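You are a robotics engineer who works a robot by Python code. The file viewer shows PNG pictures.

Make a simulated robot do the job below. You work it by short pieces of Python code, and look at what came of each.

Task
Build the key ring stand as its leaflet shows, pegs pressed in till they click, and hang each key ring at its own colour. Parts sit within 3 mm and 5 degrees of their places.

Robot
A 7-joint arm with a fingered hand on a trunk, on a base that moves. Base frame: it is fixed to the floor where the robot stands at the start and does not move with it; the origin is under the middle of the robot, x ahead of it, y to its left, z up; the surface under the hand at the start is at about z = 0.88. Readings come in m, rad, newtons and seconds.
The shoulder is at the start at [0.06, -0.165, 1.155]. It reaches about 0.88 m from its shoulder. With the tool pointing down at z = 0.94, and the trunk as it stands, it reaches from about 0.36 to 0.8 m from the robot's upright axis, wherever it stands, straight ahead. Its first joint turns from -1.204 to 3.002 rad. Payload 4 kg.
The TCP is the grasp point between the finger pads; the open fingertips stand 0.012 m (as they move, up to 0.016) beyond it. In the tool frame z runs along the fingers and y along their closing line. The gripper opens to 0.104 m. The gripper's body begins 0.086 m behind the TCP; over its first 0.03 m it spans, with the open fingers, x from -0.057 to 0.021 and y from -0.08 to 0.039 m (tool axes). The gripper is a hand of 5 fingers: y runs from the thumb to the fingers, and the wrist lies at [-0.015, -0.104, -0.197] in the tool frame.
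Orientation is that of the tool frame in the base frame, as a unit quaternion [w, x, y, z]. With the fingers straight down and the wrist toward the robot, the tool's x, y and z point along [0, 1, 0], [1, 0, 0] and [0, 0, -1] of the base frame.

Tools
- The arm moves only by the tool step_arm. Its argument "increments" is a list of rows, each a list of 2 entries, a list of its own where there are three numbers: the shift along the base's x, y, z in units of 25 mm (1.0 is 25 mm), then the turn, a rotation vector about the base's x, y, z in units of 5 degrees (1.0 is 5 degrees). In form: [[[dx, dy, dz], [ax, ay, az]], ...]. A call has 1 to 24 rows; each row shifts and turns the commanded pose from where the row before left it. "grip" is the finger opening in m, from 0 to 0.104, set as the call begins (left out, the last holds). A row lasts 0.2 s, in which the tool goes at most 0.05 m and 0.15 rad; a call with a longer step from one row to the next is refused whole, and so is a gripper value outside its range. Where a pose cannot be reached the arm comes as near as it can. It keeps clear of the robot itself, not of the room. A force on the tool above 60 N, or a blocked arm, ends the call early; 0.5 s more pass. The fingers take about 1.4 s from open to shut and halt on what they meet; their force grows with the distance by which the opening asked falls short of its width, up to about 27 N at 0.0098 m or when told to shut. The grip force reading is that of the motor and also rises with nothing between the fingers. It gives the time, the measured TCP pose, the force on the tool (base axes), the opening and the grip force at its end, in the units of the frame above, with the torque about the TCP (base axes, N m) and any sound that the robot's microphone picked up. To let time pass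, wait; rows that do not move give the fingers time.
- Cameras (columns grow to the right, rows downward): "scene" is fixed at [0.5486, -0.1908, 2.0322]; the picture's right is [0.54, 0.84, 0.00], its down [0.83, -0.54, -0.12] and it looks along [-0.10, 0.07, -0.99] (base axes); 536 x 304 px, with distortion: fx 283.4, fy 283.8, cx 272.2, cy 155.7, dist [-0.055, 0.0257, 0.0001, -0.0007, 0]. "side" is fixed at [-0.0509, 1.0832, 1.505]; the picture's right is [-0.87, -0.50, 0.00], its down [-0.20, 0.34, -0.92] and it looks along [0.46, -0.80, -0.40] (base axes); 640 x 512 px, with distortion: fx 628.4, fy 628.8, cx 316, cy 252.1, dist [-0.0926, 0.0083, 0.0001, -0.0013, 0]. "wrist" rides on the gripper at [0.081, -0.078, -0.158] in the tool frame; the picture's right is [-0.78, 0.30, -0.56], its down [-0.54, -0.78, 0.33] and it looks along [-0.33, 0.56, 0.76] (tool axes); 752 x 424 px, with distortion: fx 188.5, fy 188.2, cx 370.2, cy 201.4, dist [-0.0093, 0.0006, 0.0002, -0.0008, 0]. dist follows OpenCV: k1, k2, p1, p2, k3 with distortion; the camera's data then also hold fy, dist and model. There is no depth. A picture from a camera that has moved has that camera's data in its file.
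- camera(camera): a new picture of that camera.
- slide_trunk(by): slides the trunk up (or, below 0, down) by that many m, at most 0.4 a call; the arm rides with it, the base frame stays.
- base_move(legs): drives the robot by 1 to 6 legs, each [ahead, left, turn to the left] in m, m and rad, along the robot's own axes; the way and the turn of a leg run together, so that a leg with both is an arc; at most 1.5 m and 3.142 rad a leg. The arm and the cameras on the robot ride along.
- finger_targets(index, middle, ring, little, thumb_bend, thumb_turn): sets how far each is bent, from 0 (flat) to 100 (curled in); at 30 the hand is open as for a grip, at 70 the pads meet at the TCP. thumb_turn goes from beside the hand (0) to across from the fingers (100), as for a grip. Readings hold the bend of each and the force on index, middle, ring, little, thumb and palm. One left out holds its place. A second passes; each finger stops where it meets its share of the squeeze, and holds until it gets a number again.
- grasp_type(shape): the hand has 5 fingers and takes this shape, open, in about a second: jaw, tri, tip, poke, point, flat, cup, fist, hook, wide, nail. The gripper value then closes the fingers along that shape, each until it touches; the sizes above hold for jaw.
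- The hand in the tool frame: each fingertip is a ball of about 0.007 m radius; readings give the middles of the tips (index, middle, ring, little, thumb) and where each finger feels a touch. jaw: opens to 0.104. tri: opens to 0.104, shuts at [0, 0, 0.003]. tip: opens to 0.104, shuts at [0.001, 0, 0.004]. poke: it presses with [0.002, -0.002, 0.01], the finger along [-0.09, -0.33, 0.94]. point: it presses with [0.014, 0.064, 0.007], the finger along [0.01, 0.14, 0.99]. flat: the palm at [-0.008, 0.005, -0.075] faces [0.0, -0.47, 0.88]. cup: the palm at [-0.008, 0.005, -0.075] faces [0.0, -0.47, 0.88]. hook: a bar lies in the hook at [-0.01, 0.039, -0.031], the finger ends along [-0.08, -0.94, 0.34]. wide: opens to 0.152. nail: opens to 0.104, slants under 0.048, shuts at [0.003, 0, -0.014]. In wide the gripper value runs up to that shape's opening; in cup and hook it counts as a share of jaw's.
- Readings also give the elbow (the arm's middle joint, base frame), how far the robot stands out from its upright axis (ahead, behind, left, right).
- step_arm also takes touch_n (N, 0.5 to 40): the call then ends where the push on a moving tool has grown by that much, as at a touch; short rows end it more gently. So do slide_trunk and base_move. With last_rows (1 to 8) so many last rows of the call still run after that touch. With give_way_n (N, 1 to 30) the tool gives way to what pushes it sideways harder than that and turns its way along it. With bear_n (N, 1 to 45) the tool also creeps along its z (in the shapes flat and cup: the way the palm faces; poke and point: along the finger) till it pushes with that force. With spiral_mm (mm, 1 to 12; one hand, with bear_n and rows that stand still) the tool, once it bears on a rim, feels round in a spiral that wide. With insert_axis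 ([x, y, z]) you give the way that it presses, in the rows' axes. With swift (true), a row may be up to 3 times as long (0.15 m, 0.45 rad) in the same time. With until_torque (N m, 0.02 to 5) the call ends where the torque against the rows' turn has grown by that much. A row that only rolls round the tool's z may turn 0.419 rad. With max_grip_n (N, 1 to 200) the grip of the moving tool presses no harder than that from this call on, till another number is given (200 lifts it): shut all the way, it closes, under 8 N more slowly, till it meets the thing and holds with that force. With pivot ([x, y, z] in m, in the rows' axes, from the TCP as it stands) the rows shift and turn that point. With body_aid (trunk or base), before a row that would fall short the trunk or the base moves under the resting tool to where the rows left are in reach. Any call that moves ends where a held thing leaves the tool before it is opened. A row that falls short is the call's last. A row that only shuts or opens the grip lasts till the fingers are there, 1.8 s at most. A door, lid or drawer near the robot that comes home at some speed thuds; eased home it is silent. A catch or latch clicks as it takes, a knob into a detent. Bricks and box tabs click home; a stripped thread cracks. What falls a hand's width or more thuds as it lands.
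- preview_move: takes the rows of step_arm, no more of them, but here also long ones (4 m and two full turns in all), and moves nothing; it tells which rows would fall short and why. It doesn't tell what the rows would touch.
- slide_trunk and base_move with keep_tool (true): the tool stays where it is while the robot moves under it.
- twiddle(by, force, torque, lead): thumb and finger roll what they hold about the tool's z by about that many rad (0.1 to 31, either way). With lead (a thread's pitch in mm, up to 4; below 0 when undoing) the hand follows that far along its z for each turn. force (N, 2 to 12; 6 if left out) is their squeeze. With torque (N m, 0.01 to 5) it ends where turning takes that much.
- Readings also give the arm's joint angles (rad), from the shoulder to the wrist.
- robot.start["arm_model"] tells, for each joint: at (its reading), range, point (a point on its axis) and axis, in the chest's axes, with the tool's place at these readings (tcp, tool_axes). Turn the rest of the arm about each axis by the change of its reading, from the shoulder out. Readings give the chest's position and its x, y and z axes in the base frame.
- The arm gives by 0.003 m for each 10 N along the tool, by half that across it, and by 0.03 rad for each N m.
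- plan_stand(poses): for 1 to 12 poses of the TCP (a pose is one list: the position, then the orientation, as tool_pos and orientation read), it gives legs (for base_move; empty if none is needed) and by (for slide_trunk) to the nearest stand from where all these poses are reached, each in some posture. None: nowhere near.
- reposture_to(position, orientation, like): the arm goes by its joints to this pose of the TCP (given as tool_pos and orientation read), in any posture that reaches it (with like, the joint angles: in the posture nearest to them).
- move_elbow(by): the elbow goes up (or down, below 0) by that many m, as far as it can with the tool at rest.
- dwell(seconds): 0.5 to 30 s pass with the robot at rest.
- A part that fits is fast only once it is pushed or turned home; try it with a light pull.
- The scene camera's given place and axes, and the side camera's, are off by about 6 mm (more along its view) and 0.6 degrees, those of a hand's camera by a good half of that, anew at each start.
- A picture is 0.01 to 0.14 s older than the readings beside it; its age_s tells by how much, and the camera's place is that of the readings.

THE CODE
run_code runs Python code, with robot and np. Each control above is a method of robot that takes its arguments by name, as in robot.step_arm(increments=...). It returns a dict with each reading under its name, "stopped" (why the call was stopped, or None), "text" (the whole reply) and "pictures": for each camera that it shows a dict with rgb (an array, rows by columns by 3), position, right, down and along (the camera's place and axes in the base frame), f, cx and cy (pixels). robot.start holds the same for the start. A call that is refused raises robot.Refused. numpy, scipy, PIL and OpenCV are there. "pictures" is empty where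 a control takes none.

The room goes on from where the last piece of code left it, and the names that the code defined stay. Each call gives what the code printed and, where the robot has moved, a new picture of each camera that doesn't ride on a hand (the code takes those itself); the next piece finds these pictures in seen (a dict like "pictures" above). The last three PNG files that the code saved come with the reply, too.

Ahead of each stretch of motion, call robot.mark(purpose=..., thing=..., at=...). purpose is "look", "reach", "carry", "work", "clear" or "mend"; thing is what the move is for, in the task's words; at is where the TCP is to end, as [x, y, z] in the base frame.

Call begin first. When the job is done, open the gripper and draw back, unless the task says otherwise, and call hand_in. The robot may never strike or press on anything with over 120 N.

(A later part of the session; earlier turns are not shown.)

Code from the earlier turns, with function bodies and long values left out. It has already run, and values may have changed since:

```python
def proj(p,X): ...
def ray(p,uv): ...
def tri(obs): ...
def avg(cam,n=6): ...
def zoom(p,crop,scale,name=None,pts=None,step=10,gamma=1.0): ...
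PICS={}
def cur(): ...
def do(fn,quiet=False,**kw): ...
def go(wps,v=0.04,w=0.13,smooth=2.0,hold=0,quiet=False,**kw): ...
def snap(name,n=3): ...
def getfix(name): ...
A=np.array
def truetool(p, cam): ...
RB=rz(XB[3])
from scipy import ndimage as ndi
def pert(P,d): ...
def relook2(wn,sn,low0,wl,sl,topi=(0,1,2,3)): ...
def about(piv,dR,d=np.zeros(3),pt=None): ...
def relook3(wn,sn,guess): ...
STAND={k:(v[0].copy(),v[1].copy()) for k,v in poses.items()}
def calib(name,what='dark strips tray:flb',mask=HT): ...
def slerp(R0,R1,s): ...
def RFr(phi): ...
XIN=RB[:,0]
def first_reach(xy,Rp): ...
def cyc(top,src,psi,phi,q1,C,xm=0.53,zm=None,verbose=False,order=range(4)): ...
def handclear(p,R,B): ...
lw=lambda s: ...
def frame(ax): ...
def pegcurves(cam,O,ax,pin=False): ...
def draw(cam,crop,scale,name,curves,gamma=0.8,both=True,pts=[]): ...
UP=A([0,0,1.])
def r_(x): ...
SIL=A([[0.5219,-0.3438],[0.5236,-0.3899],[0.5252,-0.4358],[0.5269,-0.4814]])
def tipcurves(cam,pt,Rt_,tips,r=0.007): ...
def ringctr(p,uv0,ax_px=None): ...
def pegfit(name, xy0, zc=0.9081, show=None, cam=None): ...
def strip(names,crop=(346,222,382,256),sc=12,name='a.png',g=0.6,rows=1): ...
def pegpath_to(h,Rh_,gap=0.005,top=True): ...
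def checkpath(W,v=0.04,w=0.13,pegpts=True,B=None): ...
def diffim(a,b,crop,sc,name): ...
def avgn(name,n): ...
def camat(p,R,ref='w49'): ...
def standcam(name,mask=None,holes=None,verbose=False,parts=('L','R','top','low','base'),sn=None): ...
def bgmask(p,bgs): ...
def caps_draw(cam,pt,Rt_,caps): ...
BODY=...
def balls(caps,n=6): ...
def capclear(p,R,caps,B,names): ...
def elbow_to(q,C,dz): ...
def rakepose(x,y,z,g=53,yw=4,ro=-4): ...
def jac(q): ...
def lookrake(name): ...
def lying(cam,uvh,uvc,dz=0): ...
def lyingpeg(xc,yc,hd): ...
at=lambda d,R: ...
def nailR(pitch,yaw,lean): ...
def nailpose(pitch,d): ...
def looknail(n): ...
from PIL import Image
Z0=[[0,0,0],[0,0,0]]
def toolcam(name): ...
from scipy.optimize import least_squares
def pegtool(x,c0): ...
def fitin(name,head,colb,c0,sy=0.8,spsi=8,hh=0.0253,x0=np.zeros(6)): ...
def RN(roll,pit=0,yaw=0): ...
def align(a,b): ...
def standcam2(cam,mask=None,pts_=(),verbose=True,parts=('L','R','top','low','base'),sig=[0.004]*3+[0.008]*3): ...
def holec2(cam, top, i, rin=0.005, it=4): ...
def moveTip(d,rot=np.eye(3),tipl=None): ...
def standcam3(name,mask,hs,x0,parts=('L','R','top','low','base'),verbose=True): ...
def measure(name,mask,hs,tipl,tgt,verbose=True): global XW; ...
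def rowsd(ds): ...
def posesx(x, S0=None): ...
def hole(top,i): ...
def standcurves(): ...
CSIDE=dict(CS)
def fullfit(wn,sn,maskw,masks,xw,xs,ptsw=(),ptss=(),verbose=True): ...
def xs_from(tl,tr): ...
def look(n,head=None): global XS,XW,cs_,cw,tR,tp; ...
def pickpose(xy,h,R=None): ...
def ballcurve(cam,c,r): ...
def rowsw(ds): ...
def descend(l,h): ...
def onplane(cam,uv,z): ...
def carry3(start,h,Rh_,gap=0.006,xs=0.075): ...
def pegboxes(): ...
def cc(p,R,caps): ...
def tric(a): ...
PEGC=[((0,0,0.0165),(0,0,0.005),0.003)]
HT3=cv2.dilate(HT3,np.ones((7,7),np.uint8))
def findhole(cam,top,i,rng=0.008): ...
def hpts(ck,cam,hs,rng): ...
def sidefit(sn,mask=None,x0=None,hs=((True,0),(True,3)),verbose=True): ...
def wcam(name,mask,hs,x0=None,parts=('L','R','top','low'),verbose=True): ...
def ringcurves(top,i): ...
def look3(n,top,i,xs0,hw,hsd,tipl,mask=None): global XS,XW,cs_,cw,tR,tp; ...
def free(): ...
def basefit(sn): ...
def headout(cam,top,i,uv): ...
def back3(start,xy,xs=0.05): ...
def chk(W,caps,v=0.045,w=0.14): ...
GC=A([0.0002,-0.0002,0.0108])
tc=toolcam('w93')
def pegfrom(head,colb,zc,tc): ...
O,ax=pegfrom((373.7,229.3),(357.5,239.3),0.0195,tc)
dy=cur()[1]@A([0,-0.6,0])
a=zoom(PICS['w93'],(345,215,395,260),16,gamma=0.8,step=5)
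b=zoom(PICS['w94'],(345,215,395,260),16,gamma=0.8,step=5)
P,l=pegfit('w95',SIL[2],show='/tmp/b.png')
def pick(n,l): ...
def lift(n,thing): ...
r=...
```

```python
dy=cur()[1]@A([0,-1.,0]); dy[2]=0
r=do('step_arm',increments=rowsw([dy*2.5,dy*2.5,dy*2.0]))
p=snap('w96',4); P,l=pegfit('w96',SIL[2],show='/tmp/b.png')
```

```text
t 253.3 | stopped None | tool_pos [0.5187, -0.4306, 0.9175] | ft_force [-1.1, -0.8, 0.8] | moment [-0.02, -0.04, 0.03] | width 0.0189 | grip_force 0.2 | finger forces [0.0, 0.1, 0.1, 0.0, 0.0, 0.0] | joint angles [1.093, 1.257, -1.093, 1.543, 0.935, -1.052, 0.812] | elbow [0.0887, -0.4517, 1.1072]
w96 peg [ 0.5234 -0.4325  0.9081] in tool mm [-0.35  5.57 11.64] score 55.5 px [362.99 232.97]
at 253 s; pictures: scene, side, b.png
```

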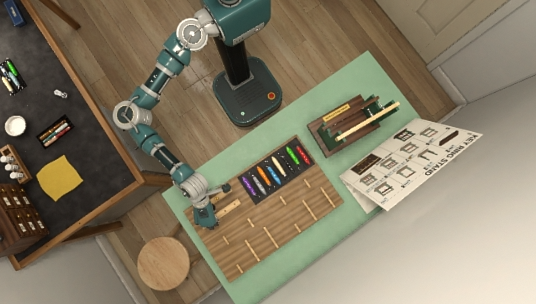

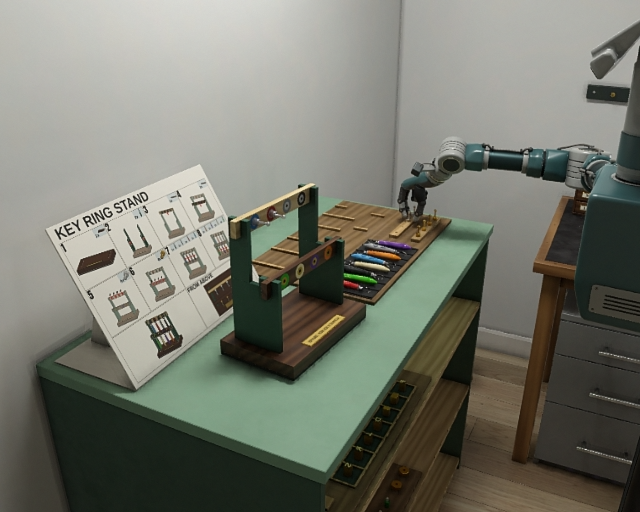

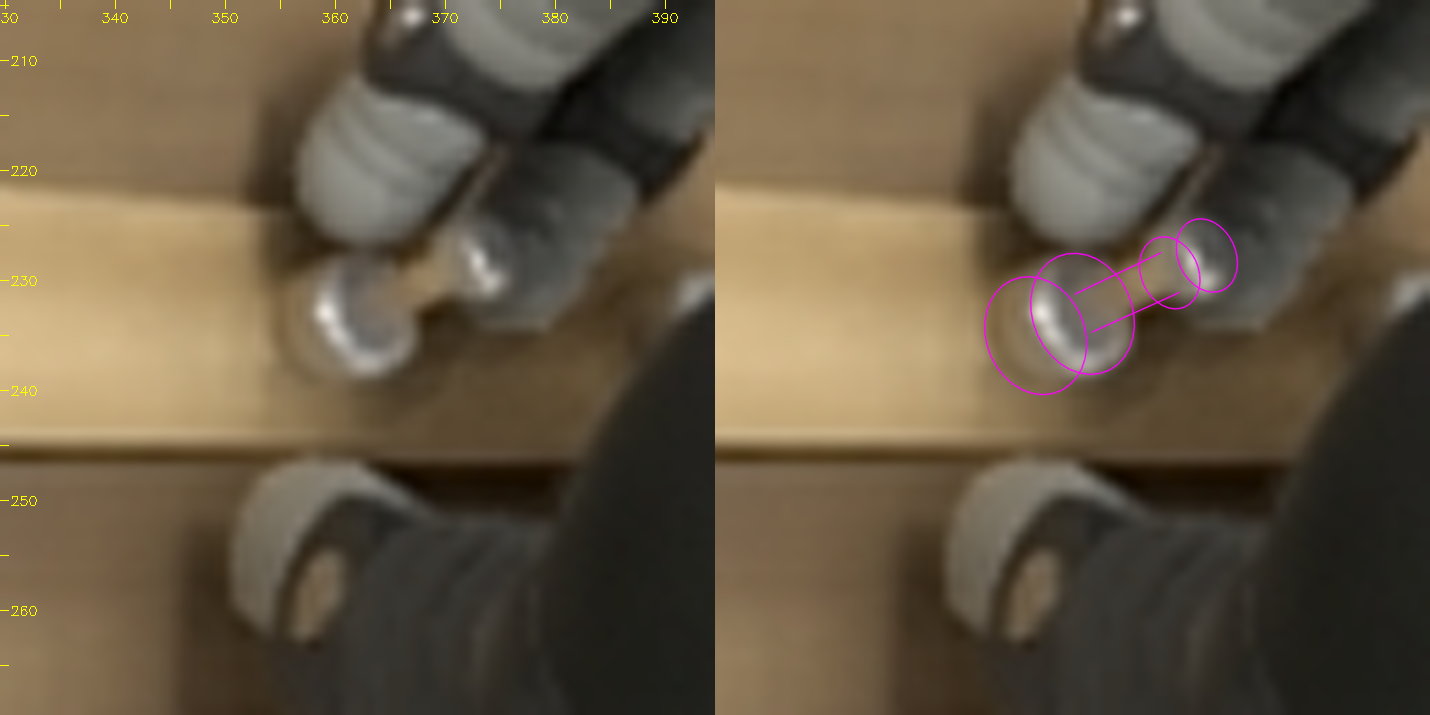

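```python
robot.mark(purpose='reach',thing='silver peg',at=[float(x) for x in np.round(pickpose(P[:2],0)[0],4)])
r=pick(97,l)
if r: r=lift(98,'silver peg')
```

```text
t 255.5 | stopped stopped in row 8: the force on the tool changed by as much as was asked; the commanded pose now lies on the row's line, as far along as the tool got | tool_pos [0.523, -0.4352, 0.909] | ft_force [0.0, -0.5, -0.3] | moment [-0.03, 0.01, -0.01] | width 0.0188 | grip_force 0.1 | finger forces [0.0, 0.4, 0.0, 0.0, 0.0, 0.0] | joint angles [1.082, 1.241, -1.096, 1.51, 0.932, -1.03, 0.801] | elbow [0.0898, -0.4503, 1.105]
    touch : [None, [-0.0117, 0.0153, 0.0128], None, None, None]
    stopped in row 8 : the force on the tool changed by as much as was asked; the commanded pose now lies on the row's line, as far along as the tool got
w97 peg [ 0.5249 -0.4342  0.9081] in tool mm [0.68 2.09 3.93] score 59.8 px [365.09 233.92]
t 256.4 | stopped None | tool_pos [0.5234, -0.4345, 0.908] | ft_force [0.0, 0.0, 2.1] | moment [-0.01, 0.02, 0.03] | width 0.0191 | grip_force 0.1 | finger forces [0.0, 1.2, 0.1, 0.0, 0.1, 0.0] | joint angles [1.08, 1.239, -1.096, 1.51, 0.93, -1.028, 0.803] | elbow [0.0946, -0.4492, 1.103]
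    touch : [None, [-0.0136, 0.0143, 0.012], None, None, None]
t 257.5 | stopped None | tool_pos [0.5238, -0.4338, 0.9102] | ft_force [-0.4, 0.1, 3.2] | moment [0.01, -0.05, 0.0] | width 0.0018 | grip_force 11.9 | finger forces [8.6, 2.7, 0.0, 0.1, 7.9, 0.1] | joint angles [1.082, 1.239, -1.094, 1.508, 0.929, -1.028, 0.803] | elbow [0.0946, -0.4492, 1.103]
    mean force : [1.0, -0.68, 3.45]
    touch : [[0.0056, 0.0098, 0.0088], [-0.0044, 0.0049, 0.0026], None, None, [0.001, -0.0041, 0.0047]]
t 259.1 | stopped None | tool_pos [0.524, -0.4315, 0.9221] | ft_force [0.2, 0.1, -0.2] | moment [0.01, 0.0, 0.0] | width 0.0011 | grip_force 7.7 | finger forces [6.8, 4.4, 0.0, 0.0, 6.7, 0.0] | joint angles [1.1, 1.244, -1.082, 1.522, 0.941, -1.061, 0.792] | elbow [0.0946, -0.4505, 1.1047]
    touch : [[0.0058, 0.0093, 0.0053], [-0.0056, 0.0059, 0.0039], None, None, [0.0002, -0.0004, 0.0025]]
[[0.0107, 0.0115, 0.0055], [-0.0104, 0.0051, 0.0017], [-0.0251, -0.0056, -0.0645], [-0.0373, -0.0057, -0.0697], [-0.0014, -0.006, 0.002]]
at 259 s; pictures: scene, side, a.png
```

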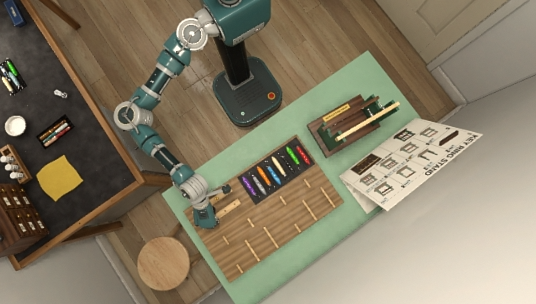

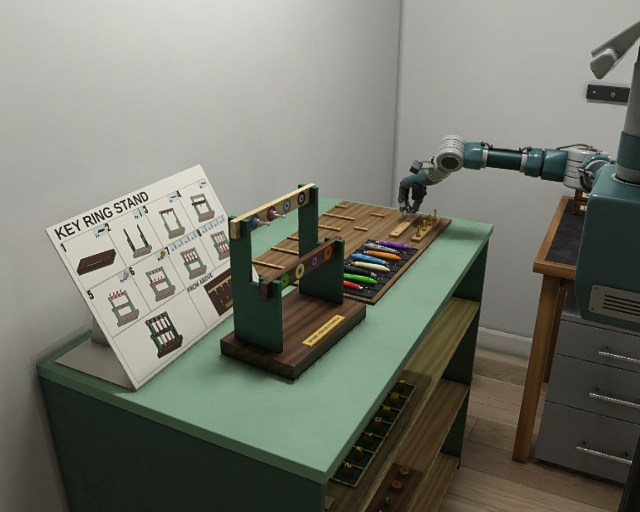

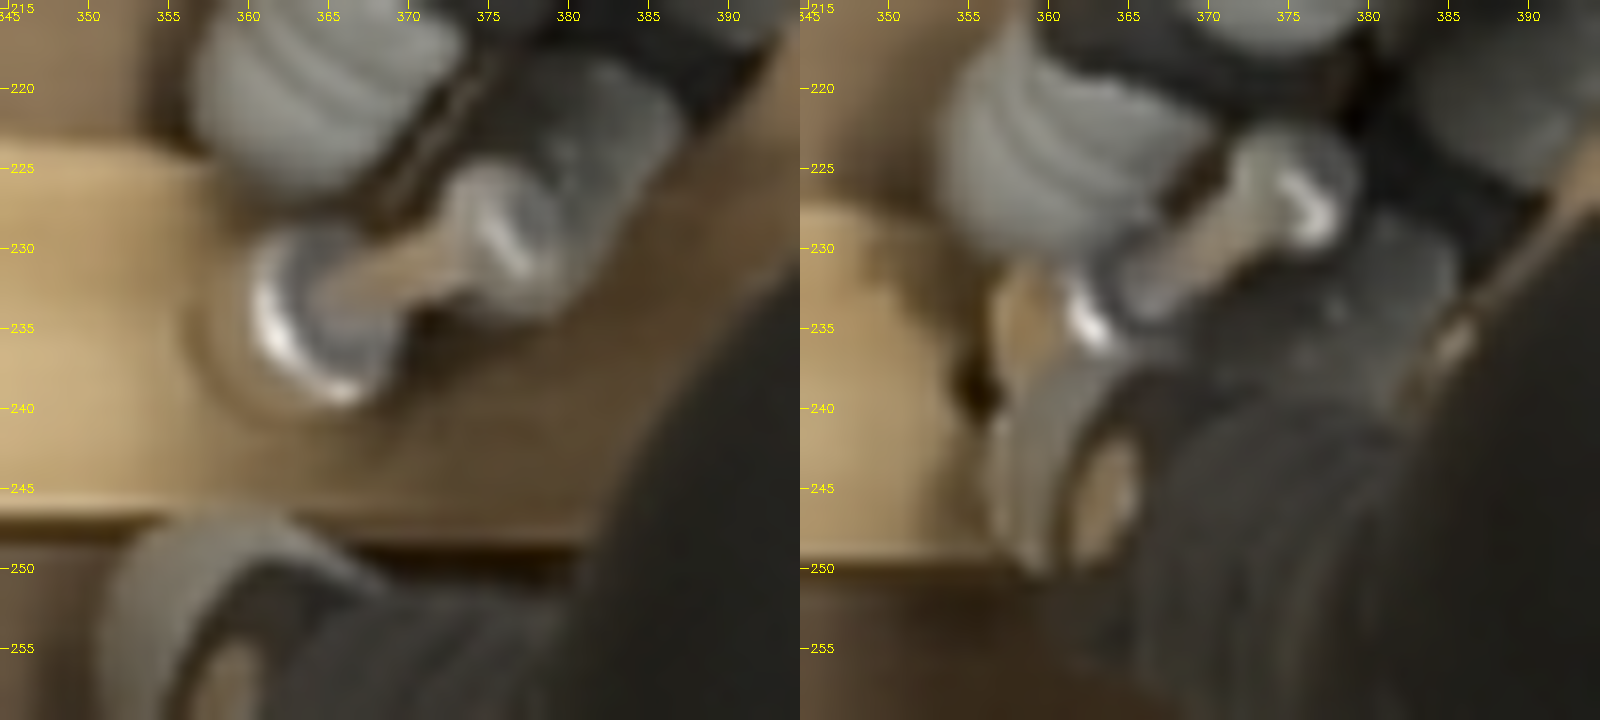

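```python
def inhand(name,ct,hd_,zc=0.0032):
    tc=toolcam(name); c=onplane(tc,ct,zc); h_=onplane(tc,hd_,zc-0.0183); ax=(c-h_)/np.linalg.norm(c-h_)+A([0.008,-0.012,0]); ax/=np.linalg.norm(ax)
    print('collar top',np.round(c*1000,1),'axis',np.round(ax,3),'tip',np.round((c+ax*0.0155)*1000,1))
    draw(tc,(345,215,390,255),17,'/tmp/a.png',pegcurves(tc,c+ax*0.0083,-ax,True),gamma=0.7)
    return c,ax,c+ax*0.0155
c,ax,TT=inhand('w98',(366.3,233.0),(375.5,226.2)); TIP3=TT.copy()
def Rfor(phi,ax): return RFr(phi)@align(ax,A([0,0,1.]))
for phi in (-15,-25,-35):
    R1=Rfor(phi,ax); print(phi,cc(hole(True,2)-R1@TT+XIN*0.0055,R1,BODY+tric(0.011)))
R1=Rfor(-25,ax); Wc=carry3(cur(),hole(True,2),R1,gap=0.006,xs=0.06); oo,cl=chk(Wc,BODY+tric(0.011)+PEGC)
```

```text
collar top [0.1 3.3 3.2] axis [-0.116 -0.118  0.986] tip [-1.7  1.5 18.5]
-15 {'sides': 31.8, 'base': 74.3, 'top': 1.5, 'low': 13.7, 'table': 78.4, 'pegs': 24.0}
-25 {'sides': 31.6, 'base': 85.6, 'top': 1.5, 'low': 17.7, 'table': 92.3, 'pegs': 23.3}
-35 {'sides': 35.3, 'base': 88.2, 'top': 1.5, 'low': 23.0, 'table': 98.8, 'pegs': 22.2}
21 err 0.0001 margin 0.14 [0.05  0.041 0.145] [ 1.1   0.31 -1.45  1.84 -1.11 -1.1   1.27] elbow [ 0.271 -0.22   1.009]
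[28.9, 46.6, 69.4, 90.0, 110.1, 130.4, 150.9, 169.1, 182.5, 185.0, 166.2, 132.4, 98.8, 71.9, 47.4, 32.5, 40.7, 36.2, 21.5, 10.0, 5.9]
at 259 s; pictures: a.png
```

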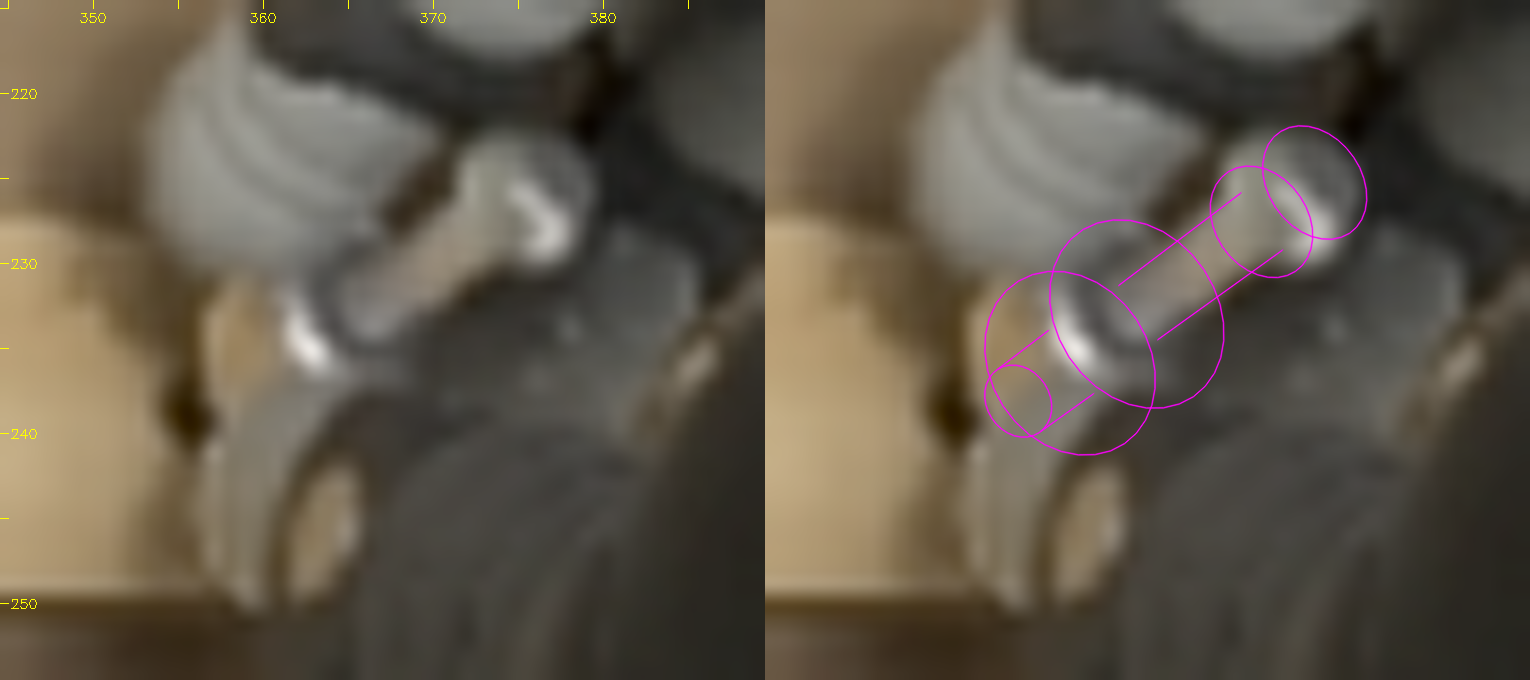

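```python
c,ax,TT=inhand('w98',(365.5,233.1),(375.5,226.2)); TIP3=TT.copy()
R1=Rfor(-28,ax); Wc=carry3(cur(),hole(True,2),R1,gap=0.006,xs=0.06)
robot.mark(purpose='carry',thing='silver peg',at=[float(x) for x in np.round(Wc[-1][0],4)])
r=go(Wc,v=0.045,w=0.14,max_grip_n=8)
p=snap('w99',6); PICS['s99']=getfix('s'); print(r['fingertips'])
Image.fromarray(p['rgb'].astype(np.uint8)).resize((1504,848),Image.LANCZOS).save('/tmp/b.png')
cw,XW=wcam('w99',HT3,[(True,3),(False,1),(False,2),(False,3)])
tp,tR=truetool(PICS['w99'],cw); print('true-cmd',np.round((tp-cur()[0])*1000,1),'tip rel',np.round(RB.T@(tp+tR@TT-hole(True,2))*1000,1))
draw(cw,(340,215,390,255),16,'/tmp/a.png',ringcurves(True,2)+pegcurves(cw,tp+tR@(c+ax*0.0083),-tR@ax,True),gamma=0.7)
```

```text
collar top [0.9 2.8 3.2] axis [-0.072 -0.149  0.986] tip [-0.2  0.4 18.5]
t 264.4 | stopped None | tool_pos [0.5028, 0.1778, 1.1241] | ft_force [0.5, 0.4, -0.4] | moment [-0.01, -0.02, -0.01] | width 0.0 | grip_force 5.7 | finger forces [5.8, 3.4, 0.0, 0.1, 5.1, 0.0] | joint angles [1.1, 0.307, -1.464, 1.829, -1.145, -1.101, 1.236] | elbow [0.2714, -0.2181, 1.0109]
    touch : [[0.0067, 0.0068, 0.0049], [-0.0048, 0.004, 0.004], None, None, [0.0004, -0.0002, 0.0025]]
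   err mm [ 0.5 -0.3 -2.8] deg [ 0.51  0.5  -0.11]
[[0.0116, 0.01, 0.0051], [-0.0098, 0.0034, 0.0023], [-0.025, -0.0053, -0.0662], [-0.0372, -0.0042, -0.0698], [0.0002, -0.0054, 0.0023]]
pt res [[0.26, 0.95], [-0.5, -0.22], [0.03, -0.03], [0.51, 0.03]]
{('w', 'L'): (188, 0.29), ('w', 'R'): (80, 0.37), ('w', 'top'): (105, 0.08), ('w', 'low'): (112, 0.3)}
XW [-1.9  1.9  2.2 -0.7 -4.1 -1.2] [0.1 0.1 0.1 0.4 0.7 0.6]
true-cmd [-2.   1.5 -0.1] tip rel [-8.   1.3 -0.1]
at 264 s; pictures: scene, side, b.png, a.png
```

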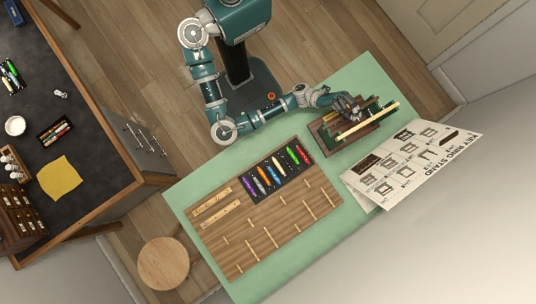

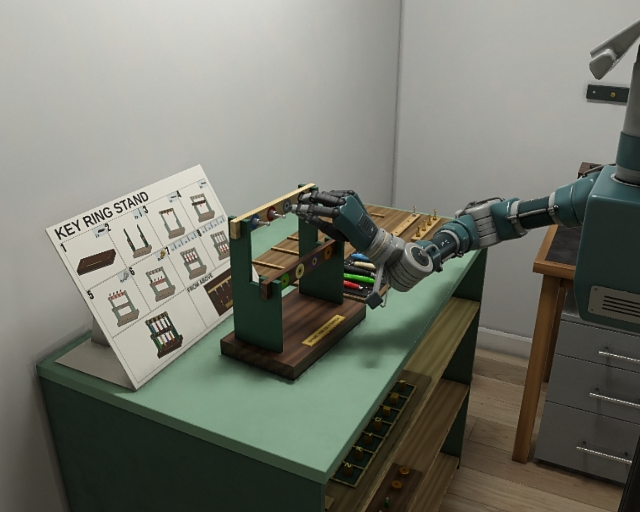

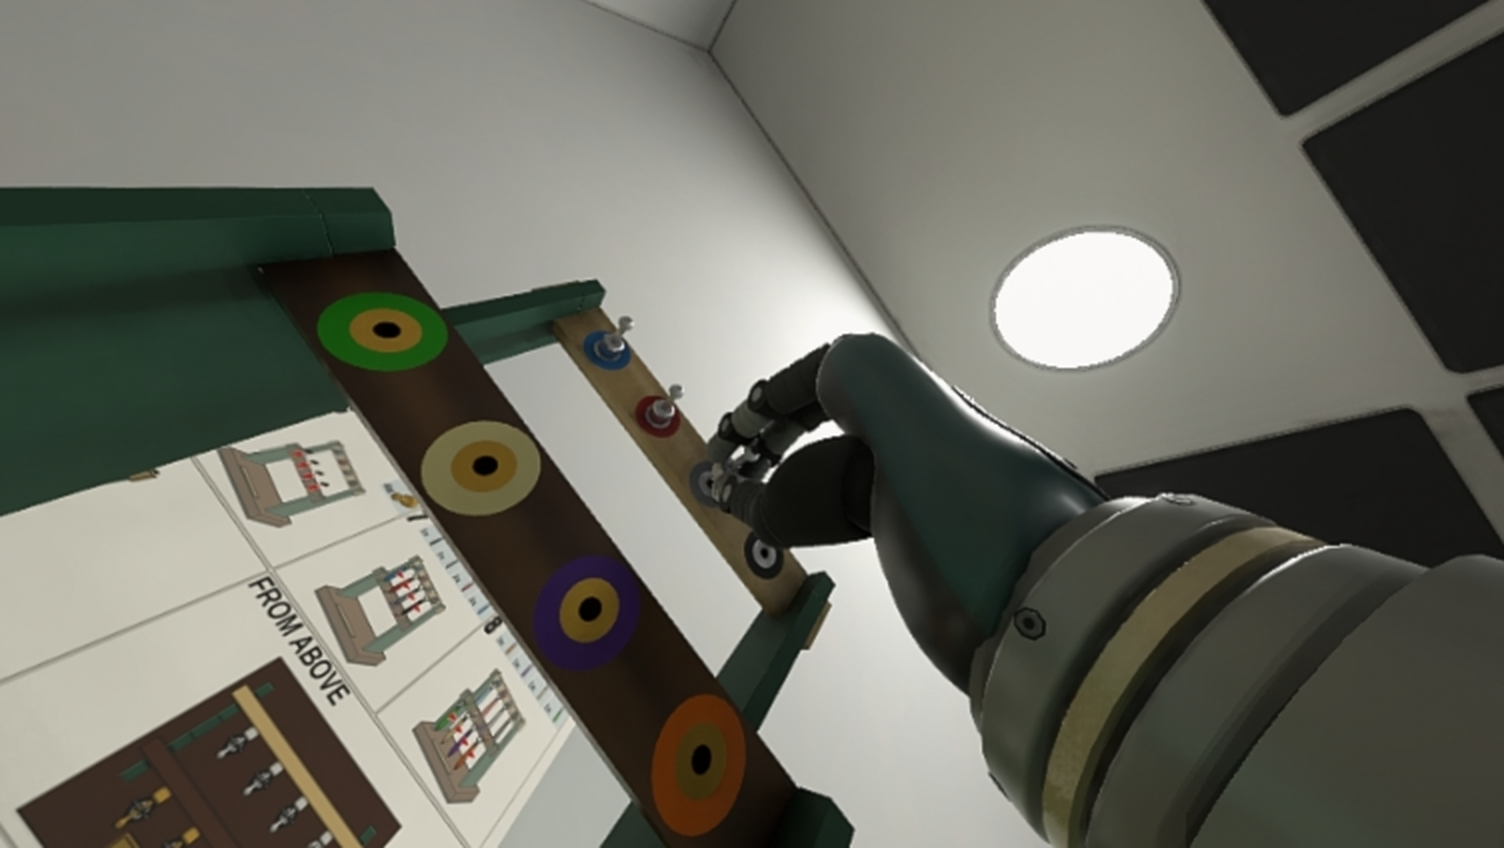

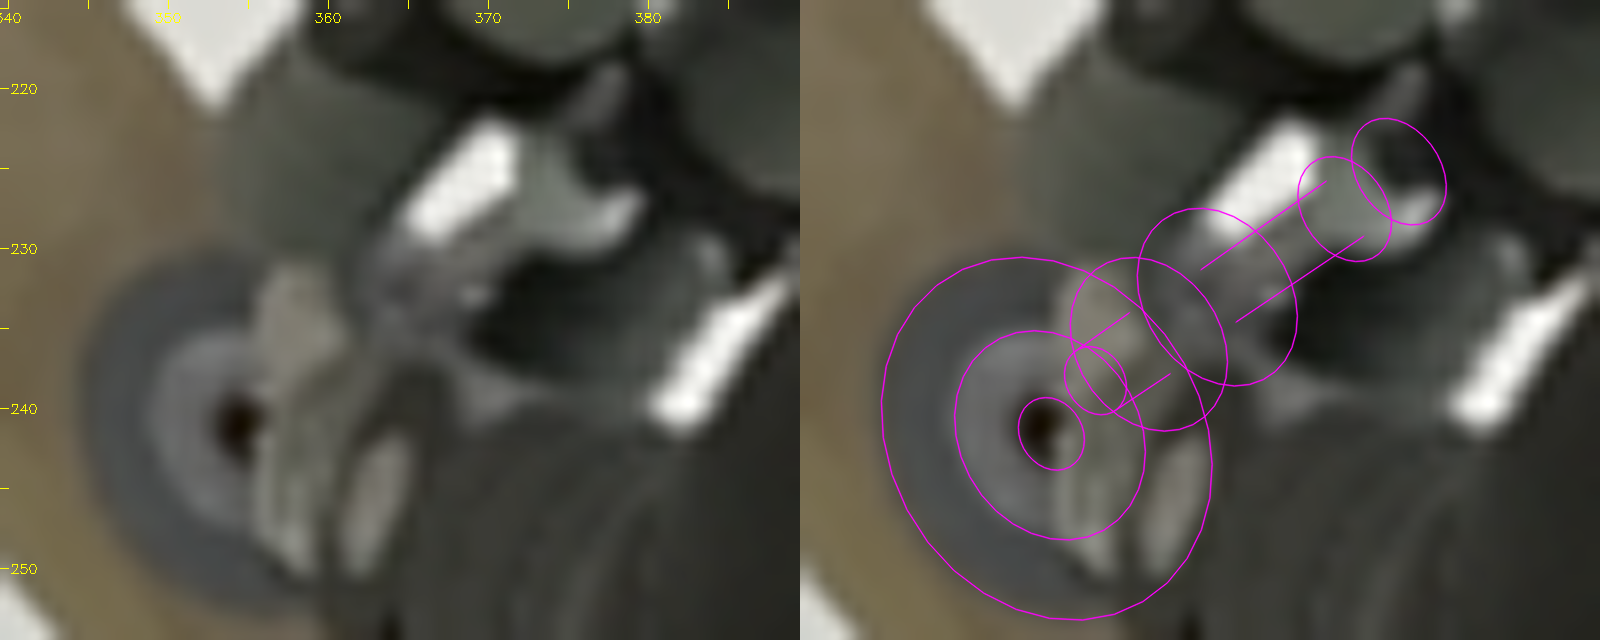

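```python
c,ax,TT=inhand('w99',(364.5,233.1),(375.3,226.4))
def onface(cam,uv,top):
    C,R=STAND['top' if top else 'low']; d=ray(cam,A(uv,float)); n=R[:,2]; return cam['position']+d*((C-cam['position'])@n)/(d@n)
Hh=onface(cw,(354.8,241.2),True); rel=RB.T@(tp+tR@TT-Hh); print('tip rel',np.round(rel*1000,1),'axis',np.round(RB.T@tR@ax,3))
draw(cw,(292,152,350,222),13,'/tmp/b.png',sum([ringcurves(True,i)+pegcurves(cw,hole(True,i),STAND['top'][1][:,2]) for i in (0,1)],[]),gamma=0.8)
s_=dict(CSIDE); s_['rgb']=avg('side',8)['rgb']
draw(s_,(245,200,300,235),17,'/tmp/c.png',sum([pegcurves(s_,hole(True,i),STAND['top'][1][:,2]) for i in (0,1)],[])+pegcurves(s_,tp+tR@(c+ax*0.0083),-tR@ax,True),gamma=0.8)
```

```text
collar top [2.  2.2 3.2] axis [-0.022 -0.165  0.986] tip [ 1.6 -0.4 18.5]
tip rel [-8.   1.9 -1.6] axis [ 0.999  0.034 -0.042]
at 264 s; pictures: a.png, b.png, c.png
```

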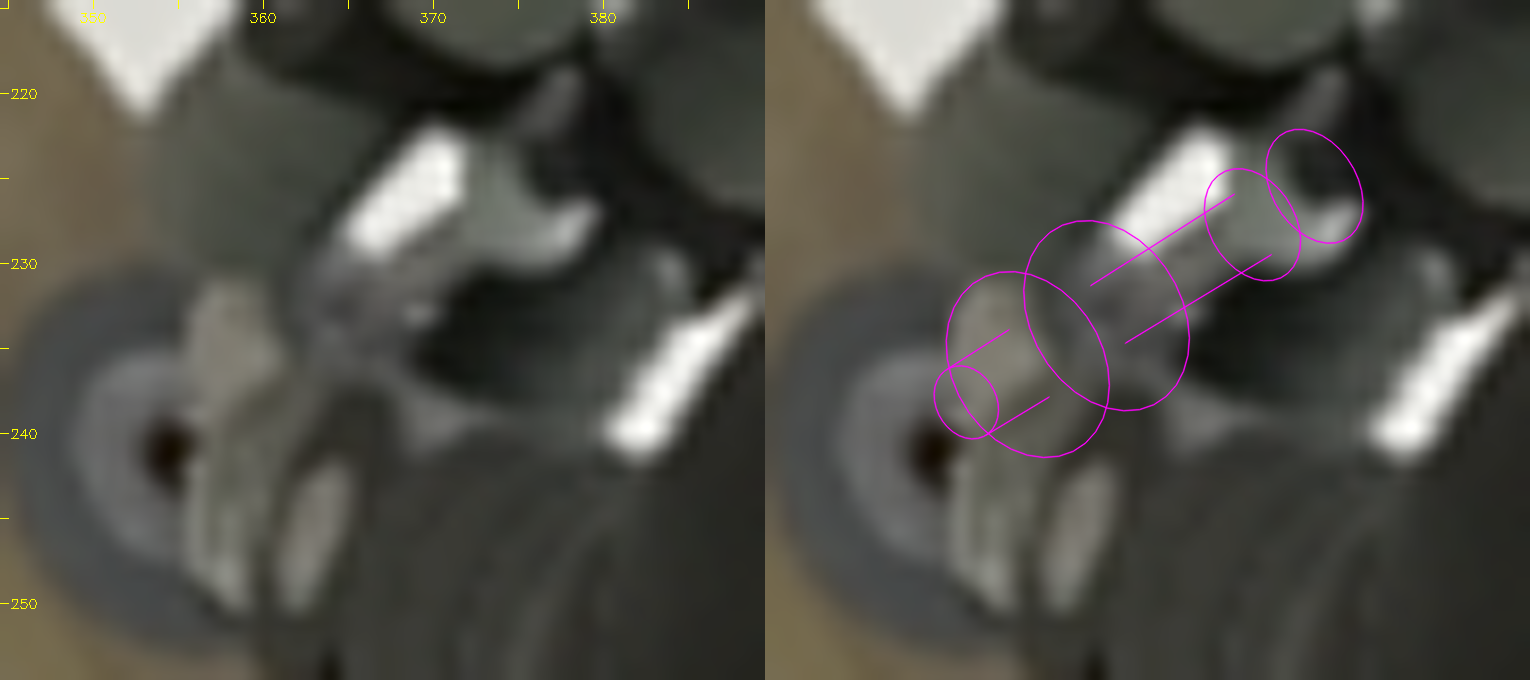

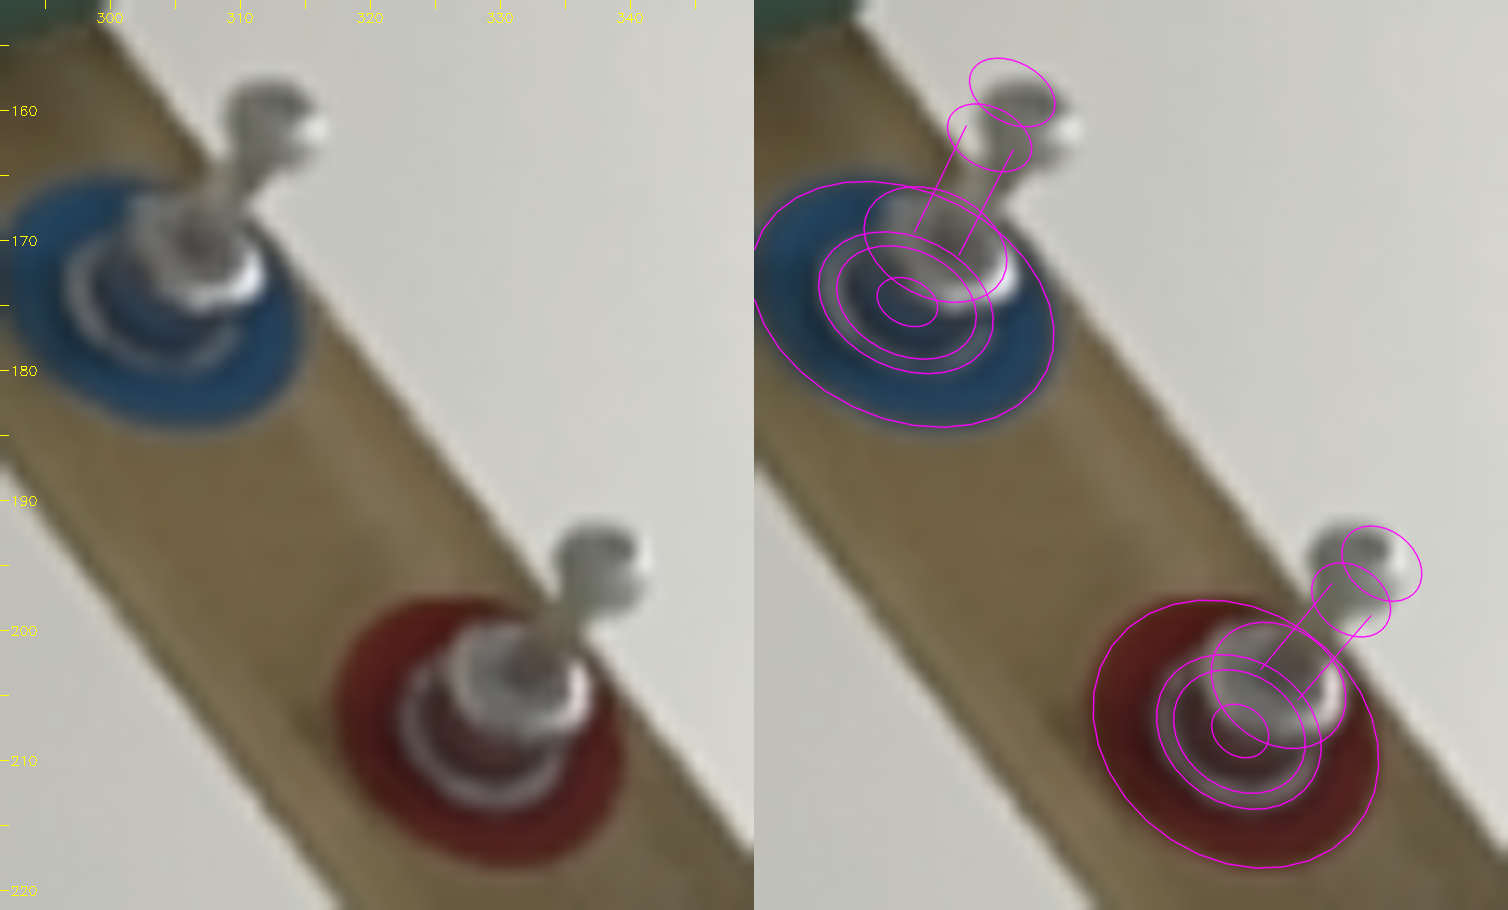

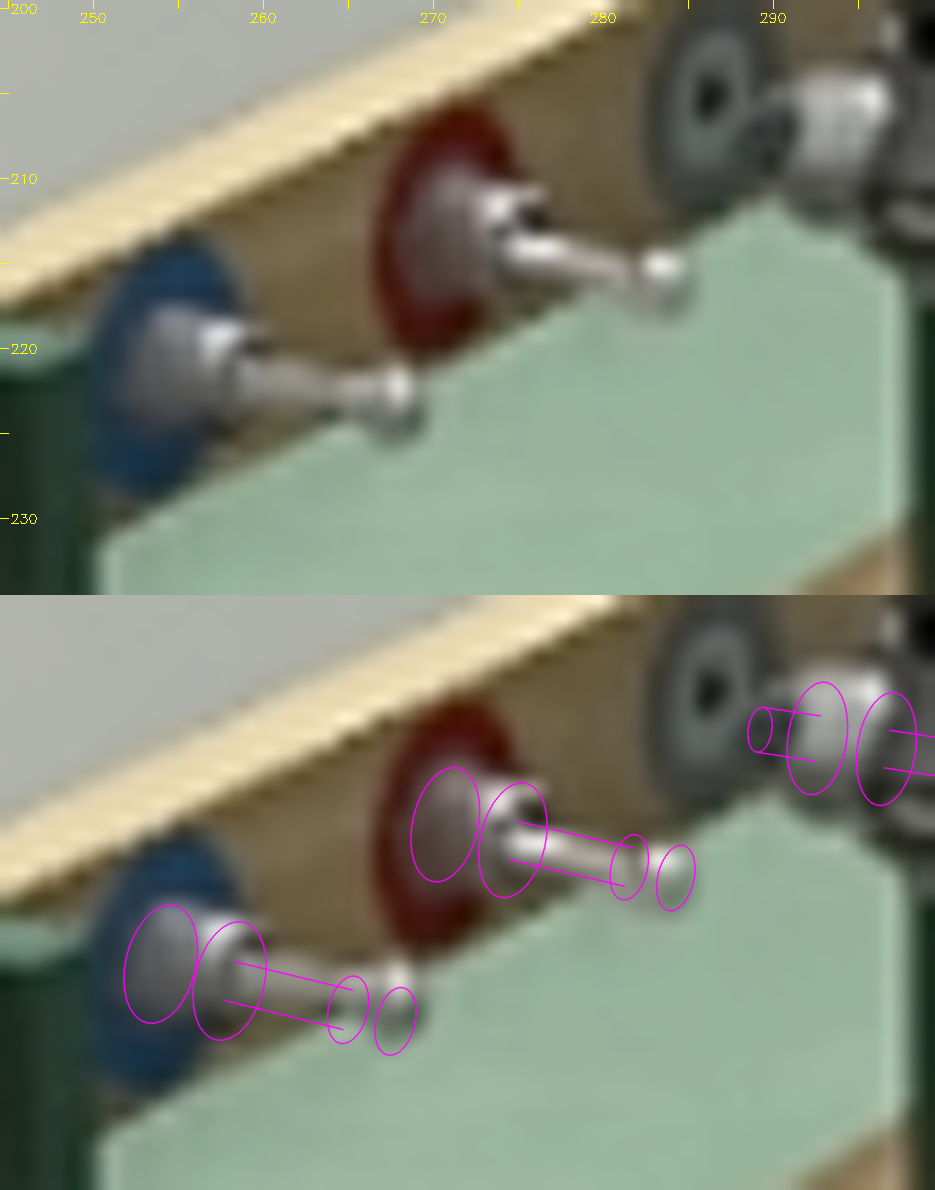

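```python
def ringfit(cam,top,i,r=0.0133,ang=None):
    # centre of the coloured ring from its outer edge, in the rail's plane
    R=STAND['top' if top else 'low'][1]; h=hole(top,i); F=cam['rgb'].astype(float); pts_=[]
    rs=np.arange(0.0105,0.0161,0.0001)
    for a in np.radians(np.arange(0,360,6)):
        d=np.cos(a)*R[:,0]+np.sin(a)*R[:,1]; uv=proj(cam,h+rs[:,None]*d)
        pr=np.stack([ndi.map_coordinates(F[...,k],[uv[:,1],uv[:,0]],order=1) for k in range(3)],-1); ch=pr/(pr.sum(1,keepdims=True)+30)
        g=np.linalg.norm(ndi.gaussian_filter1d(ch,4,axis=0,order=1,mode='nearest'),axis=1); j=g[5:-5].argmax()+5
        pts_.append((rs[j]*np.cos(a),rs[j]*np.sin(a)))
    pts_=A(pts_); s=least_squares(lambda x:(np.hypot(*(pts_-x[:2]).T)-x[2])*1000,[0,0,r],loss='cauchy',f_scale=0.2,x_scale=0.001)
    return s.x, h+s.x[0]*R[:,0]+s.x[1]*R[:,1]
for i,a,b in ((0,(312.7,161.3),(267.6,223.4)),(1,(338,195.3),(283.4,216.1))):
    xw,hw=ringfit(cw,True,i); xs,hs_=ringfit(s_,True,i); print('ring off wrist',np.round(xw*1000,2),'side',np.round(xs*1000,2))
    a2=A(a)-(proj(cw,hw)-proj(cw,hole(True,i))); b2=A(b)-(proj(s_,hs_)-proj(s_,hole(True,i)))
    for aa,bb in ((A(a),A(b)),(a2,A(b)),(a2,b2)):
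        P_,e_=tri([(cw,aa),(s_,bb)]); v=RB.T@(P_-hole(True,i))*1000; print(i,np.round(v,1),'tilt',round(np.degrees(np.arctan2(np.hypot(v[1],v[2]),-v[0])),1),e_)
```

```text
ring off wrist [ 0.16  0.17 12.79] side [-0.22  0.05 12.54]
0 [-27.   -2.2   0.8] tilt 4.9 [array([0.1, 0. ]), array([-0.,  0.])]
0 [-26.9  -2.3   0.7] tilt 5.0 [array([0.1, 0. ]), array([-0.,  0.])]
0 [-26.8  -2.2   0.7] tilt 4.9 [array([0., 0.]), array([-0.,  0.])]
ring off wrist [ 0.24 -0.05 12.79] side [-0.42 -0.57 12.39]
1 [-27.3   0.8  -0.5] tilt 2.0 [array([0.4, 0. ]), array([-0.2,  0.2])]
1 [-27.2   0.6  -0.5] tilt 1.7 [array([0.4, 0. ]), array([-0.1,  0.2])]
1 [-26.9   0.7  -0.2] tilt 1.5 [array([0.4, 0. ]), array([-0.2,  0.2])]
at 264 s; pictures: none, as the robot has not moved
```

```python
robot.mark(purpose='work',thing='silver peg',at=[float(x) for x in np.round(cur()[0]+XIN*0.023,4)])
r=do('step_arm',increments=rowsd([[2.5,-1.5,0.9],[2.5,0,0],[1.8,0,0],[1.5,0,0],[1.5,0,0.1],[2,0,0.2],[2,0,0.2],[2,0,0.2],[2,0,0],[1.6,0,0],[1.4,0,0],[1.2,0,0],[1.2,0,0]]+[[0,0,0]]*2),touch_n=6)
print('heard',r.get('heard'))
HW=[(True,3),(False,1),(False,2),(False,3)]; HS=[h for h in free() if h!=(True,2)]
rel=look3(100,True,2,xs_from(0.033,0.036),HW,HS,TT)
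```

```text
t 267.6 | stopped None | tool_pos [0.5237, 0.1749, 1.1273] | ft_force [-6.4, 0.0, -1.2] | moment [0.0, -0.01, -0.02] | width 0.0 | grip_force 8.6 | finger forces [6.9, 3.3, 0.0, 0.1, 8.0, 0.1] | joint angles [1.112, 0.305, -1.45, 1.763, -1.162, -1.058, 1.295] | elbow [0.2736, -0.2149, 1.0127]
    mean force : [-5.78, 0.19, -0.83]
    touch : [[0.0071, 0.0082, 0.0045], [-0.0046, 0.0043, 0.003], None, None, [0.0, 0.0005, 0.0048]]
heard None
pt res [[-0.04, 0.27], [0.0, 0.07], [0.01, 0.02], [-0.04, -0.03], [-0.04, 0.01], [0.07, 0.14], [-0.07, -0.09], [-0.07, 0.29]]
{('w', 'L'): (33, 0.44), ('w', 'R'): (46, 0.1), ('w', 'top'): (97, 0.07), ('w', 'low'): (105, 0.06), ('s', 'L'): (140, 0.2), ('s', 'R'): (41, 0.33), ('s', 'top'): (52, 0.09), ('s', 'low'): (66, 0.16), ('s', 'base'): (53, 0.25)}
cam [-4.3  2.1  3.1 -3.5 -1.  -1.5] tilts [31.4 26.5 -6.1 -9.3] top [ 6.6 -8.1  1.3 -1.4 29.1  1.5] low [ 3.3  1.4  3.5 -1.2 29.5 -1. ]
tip rel [ 2.8 11.1 -1.4]
at 268 s; pictures: scene, side, a.png, c.png
```

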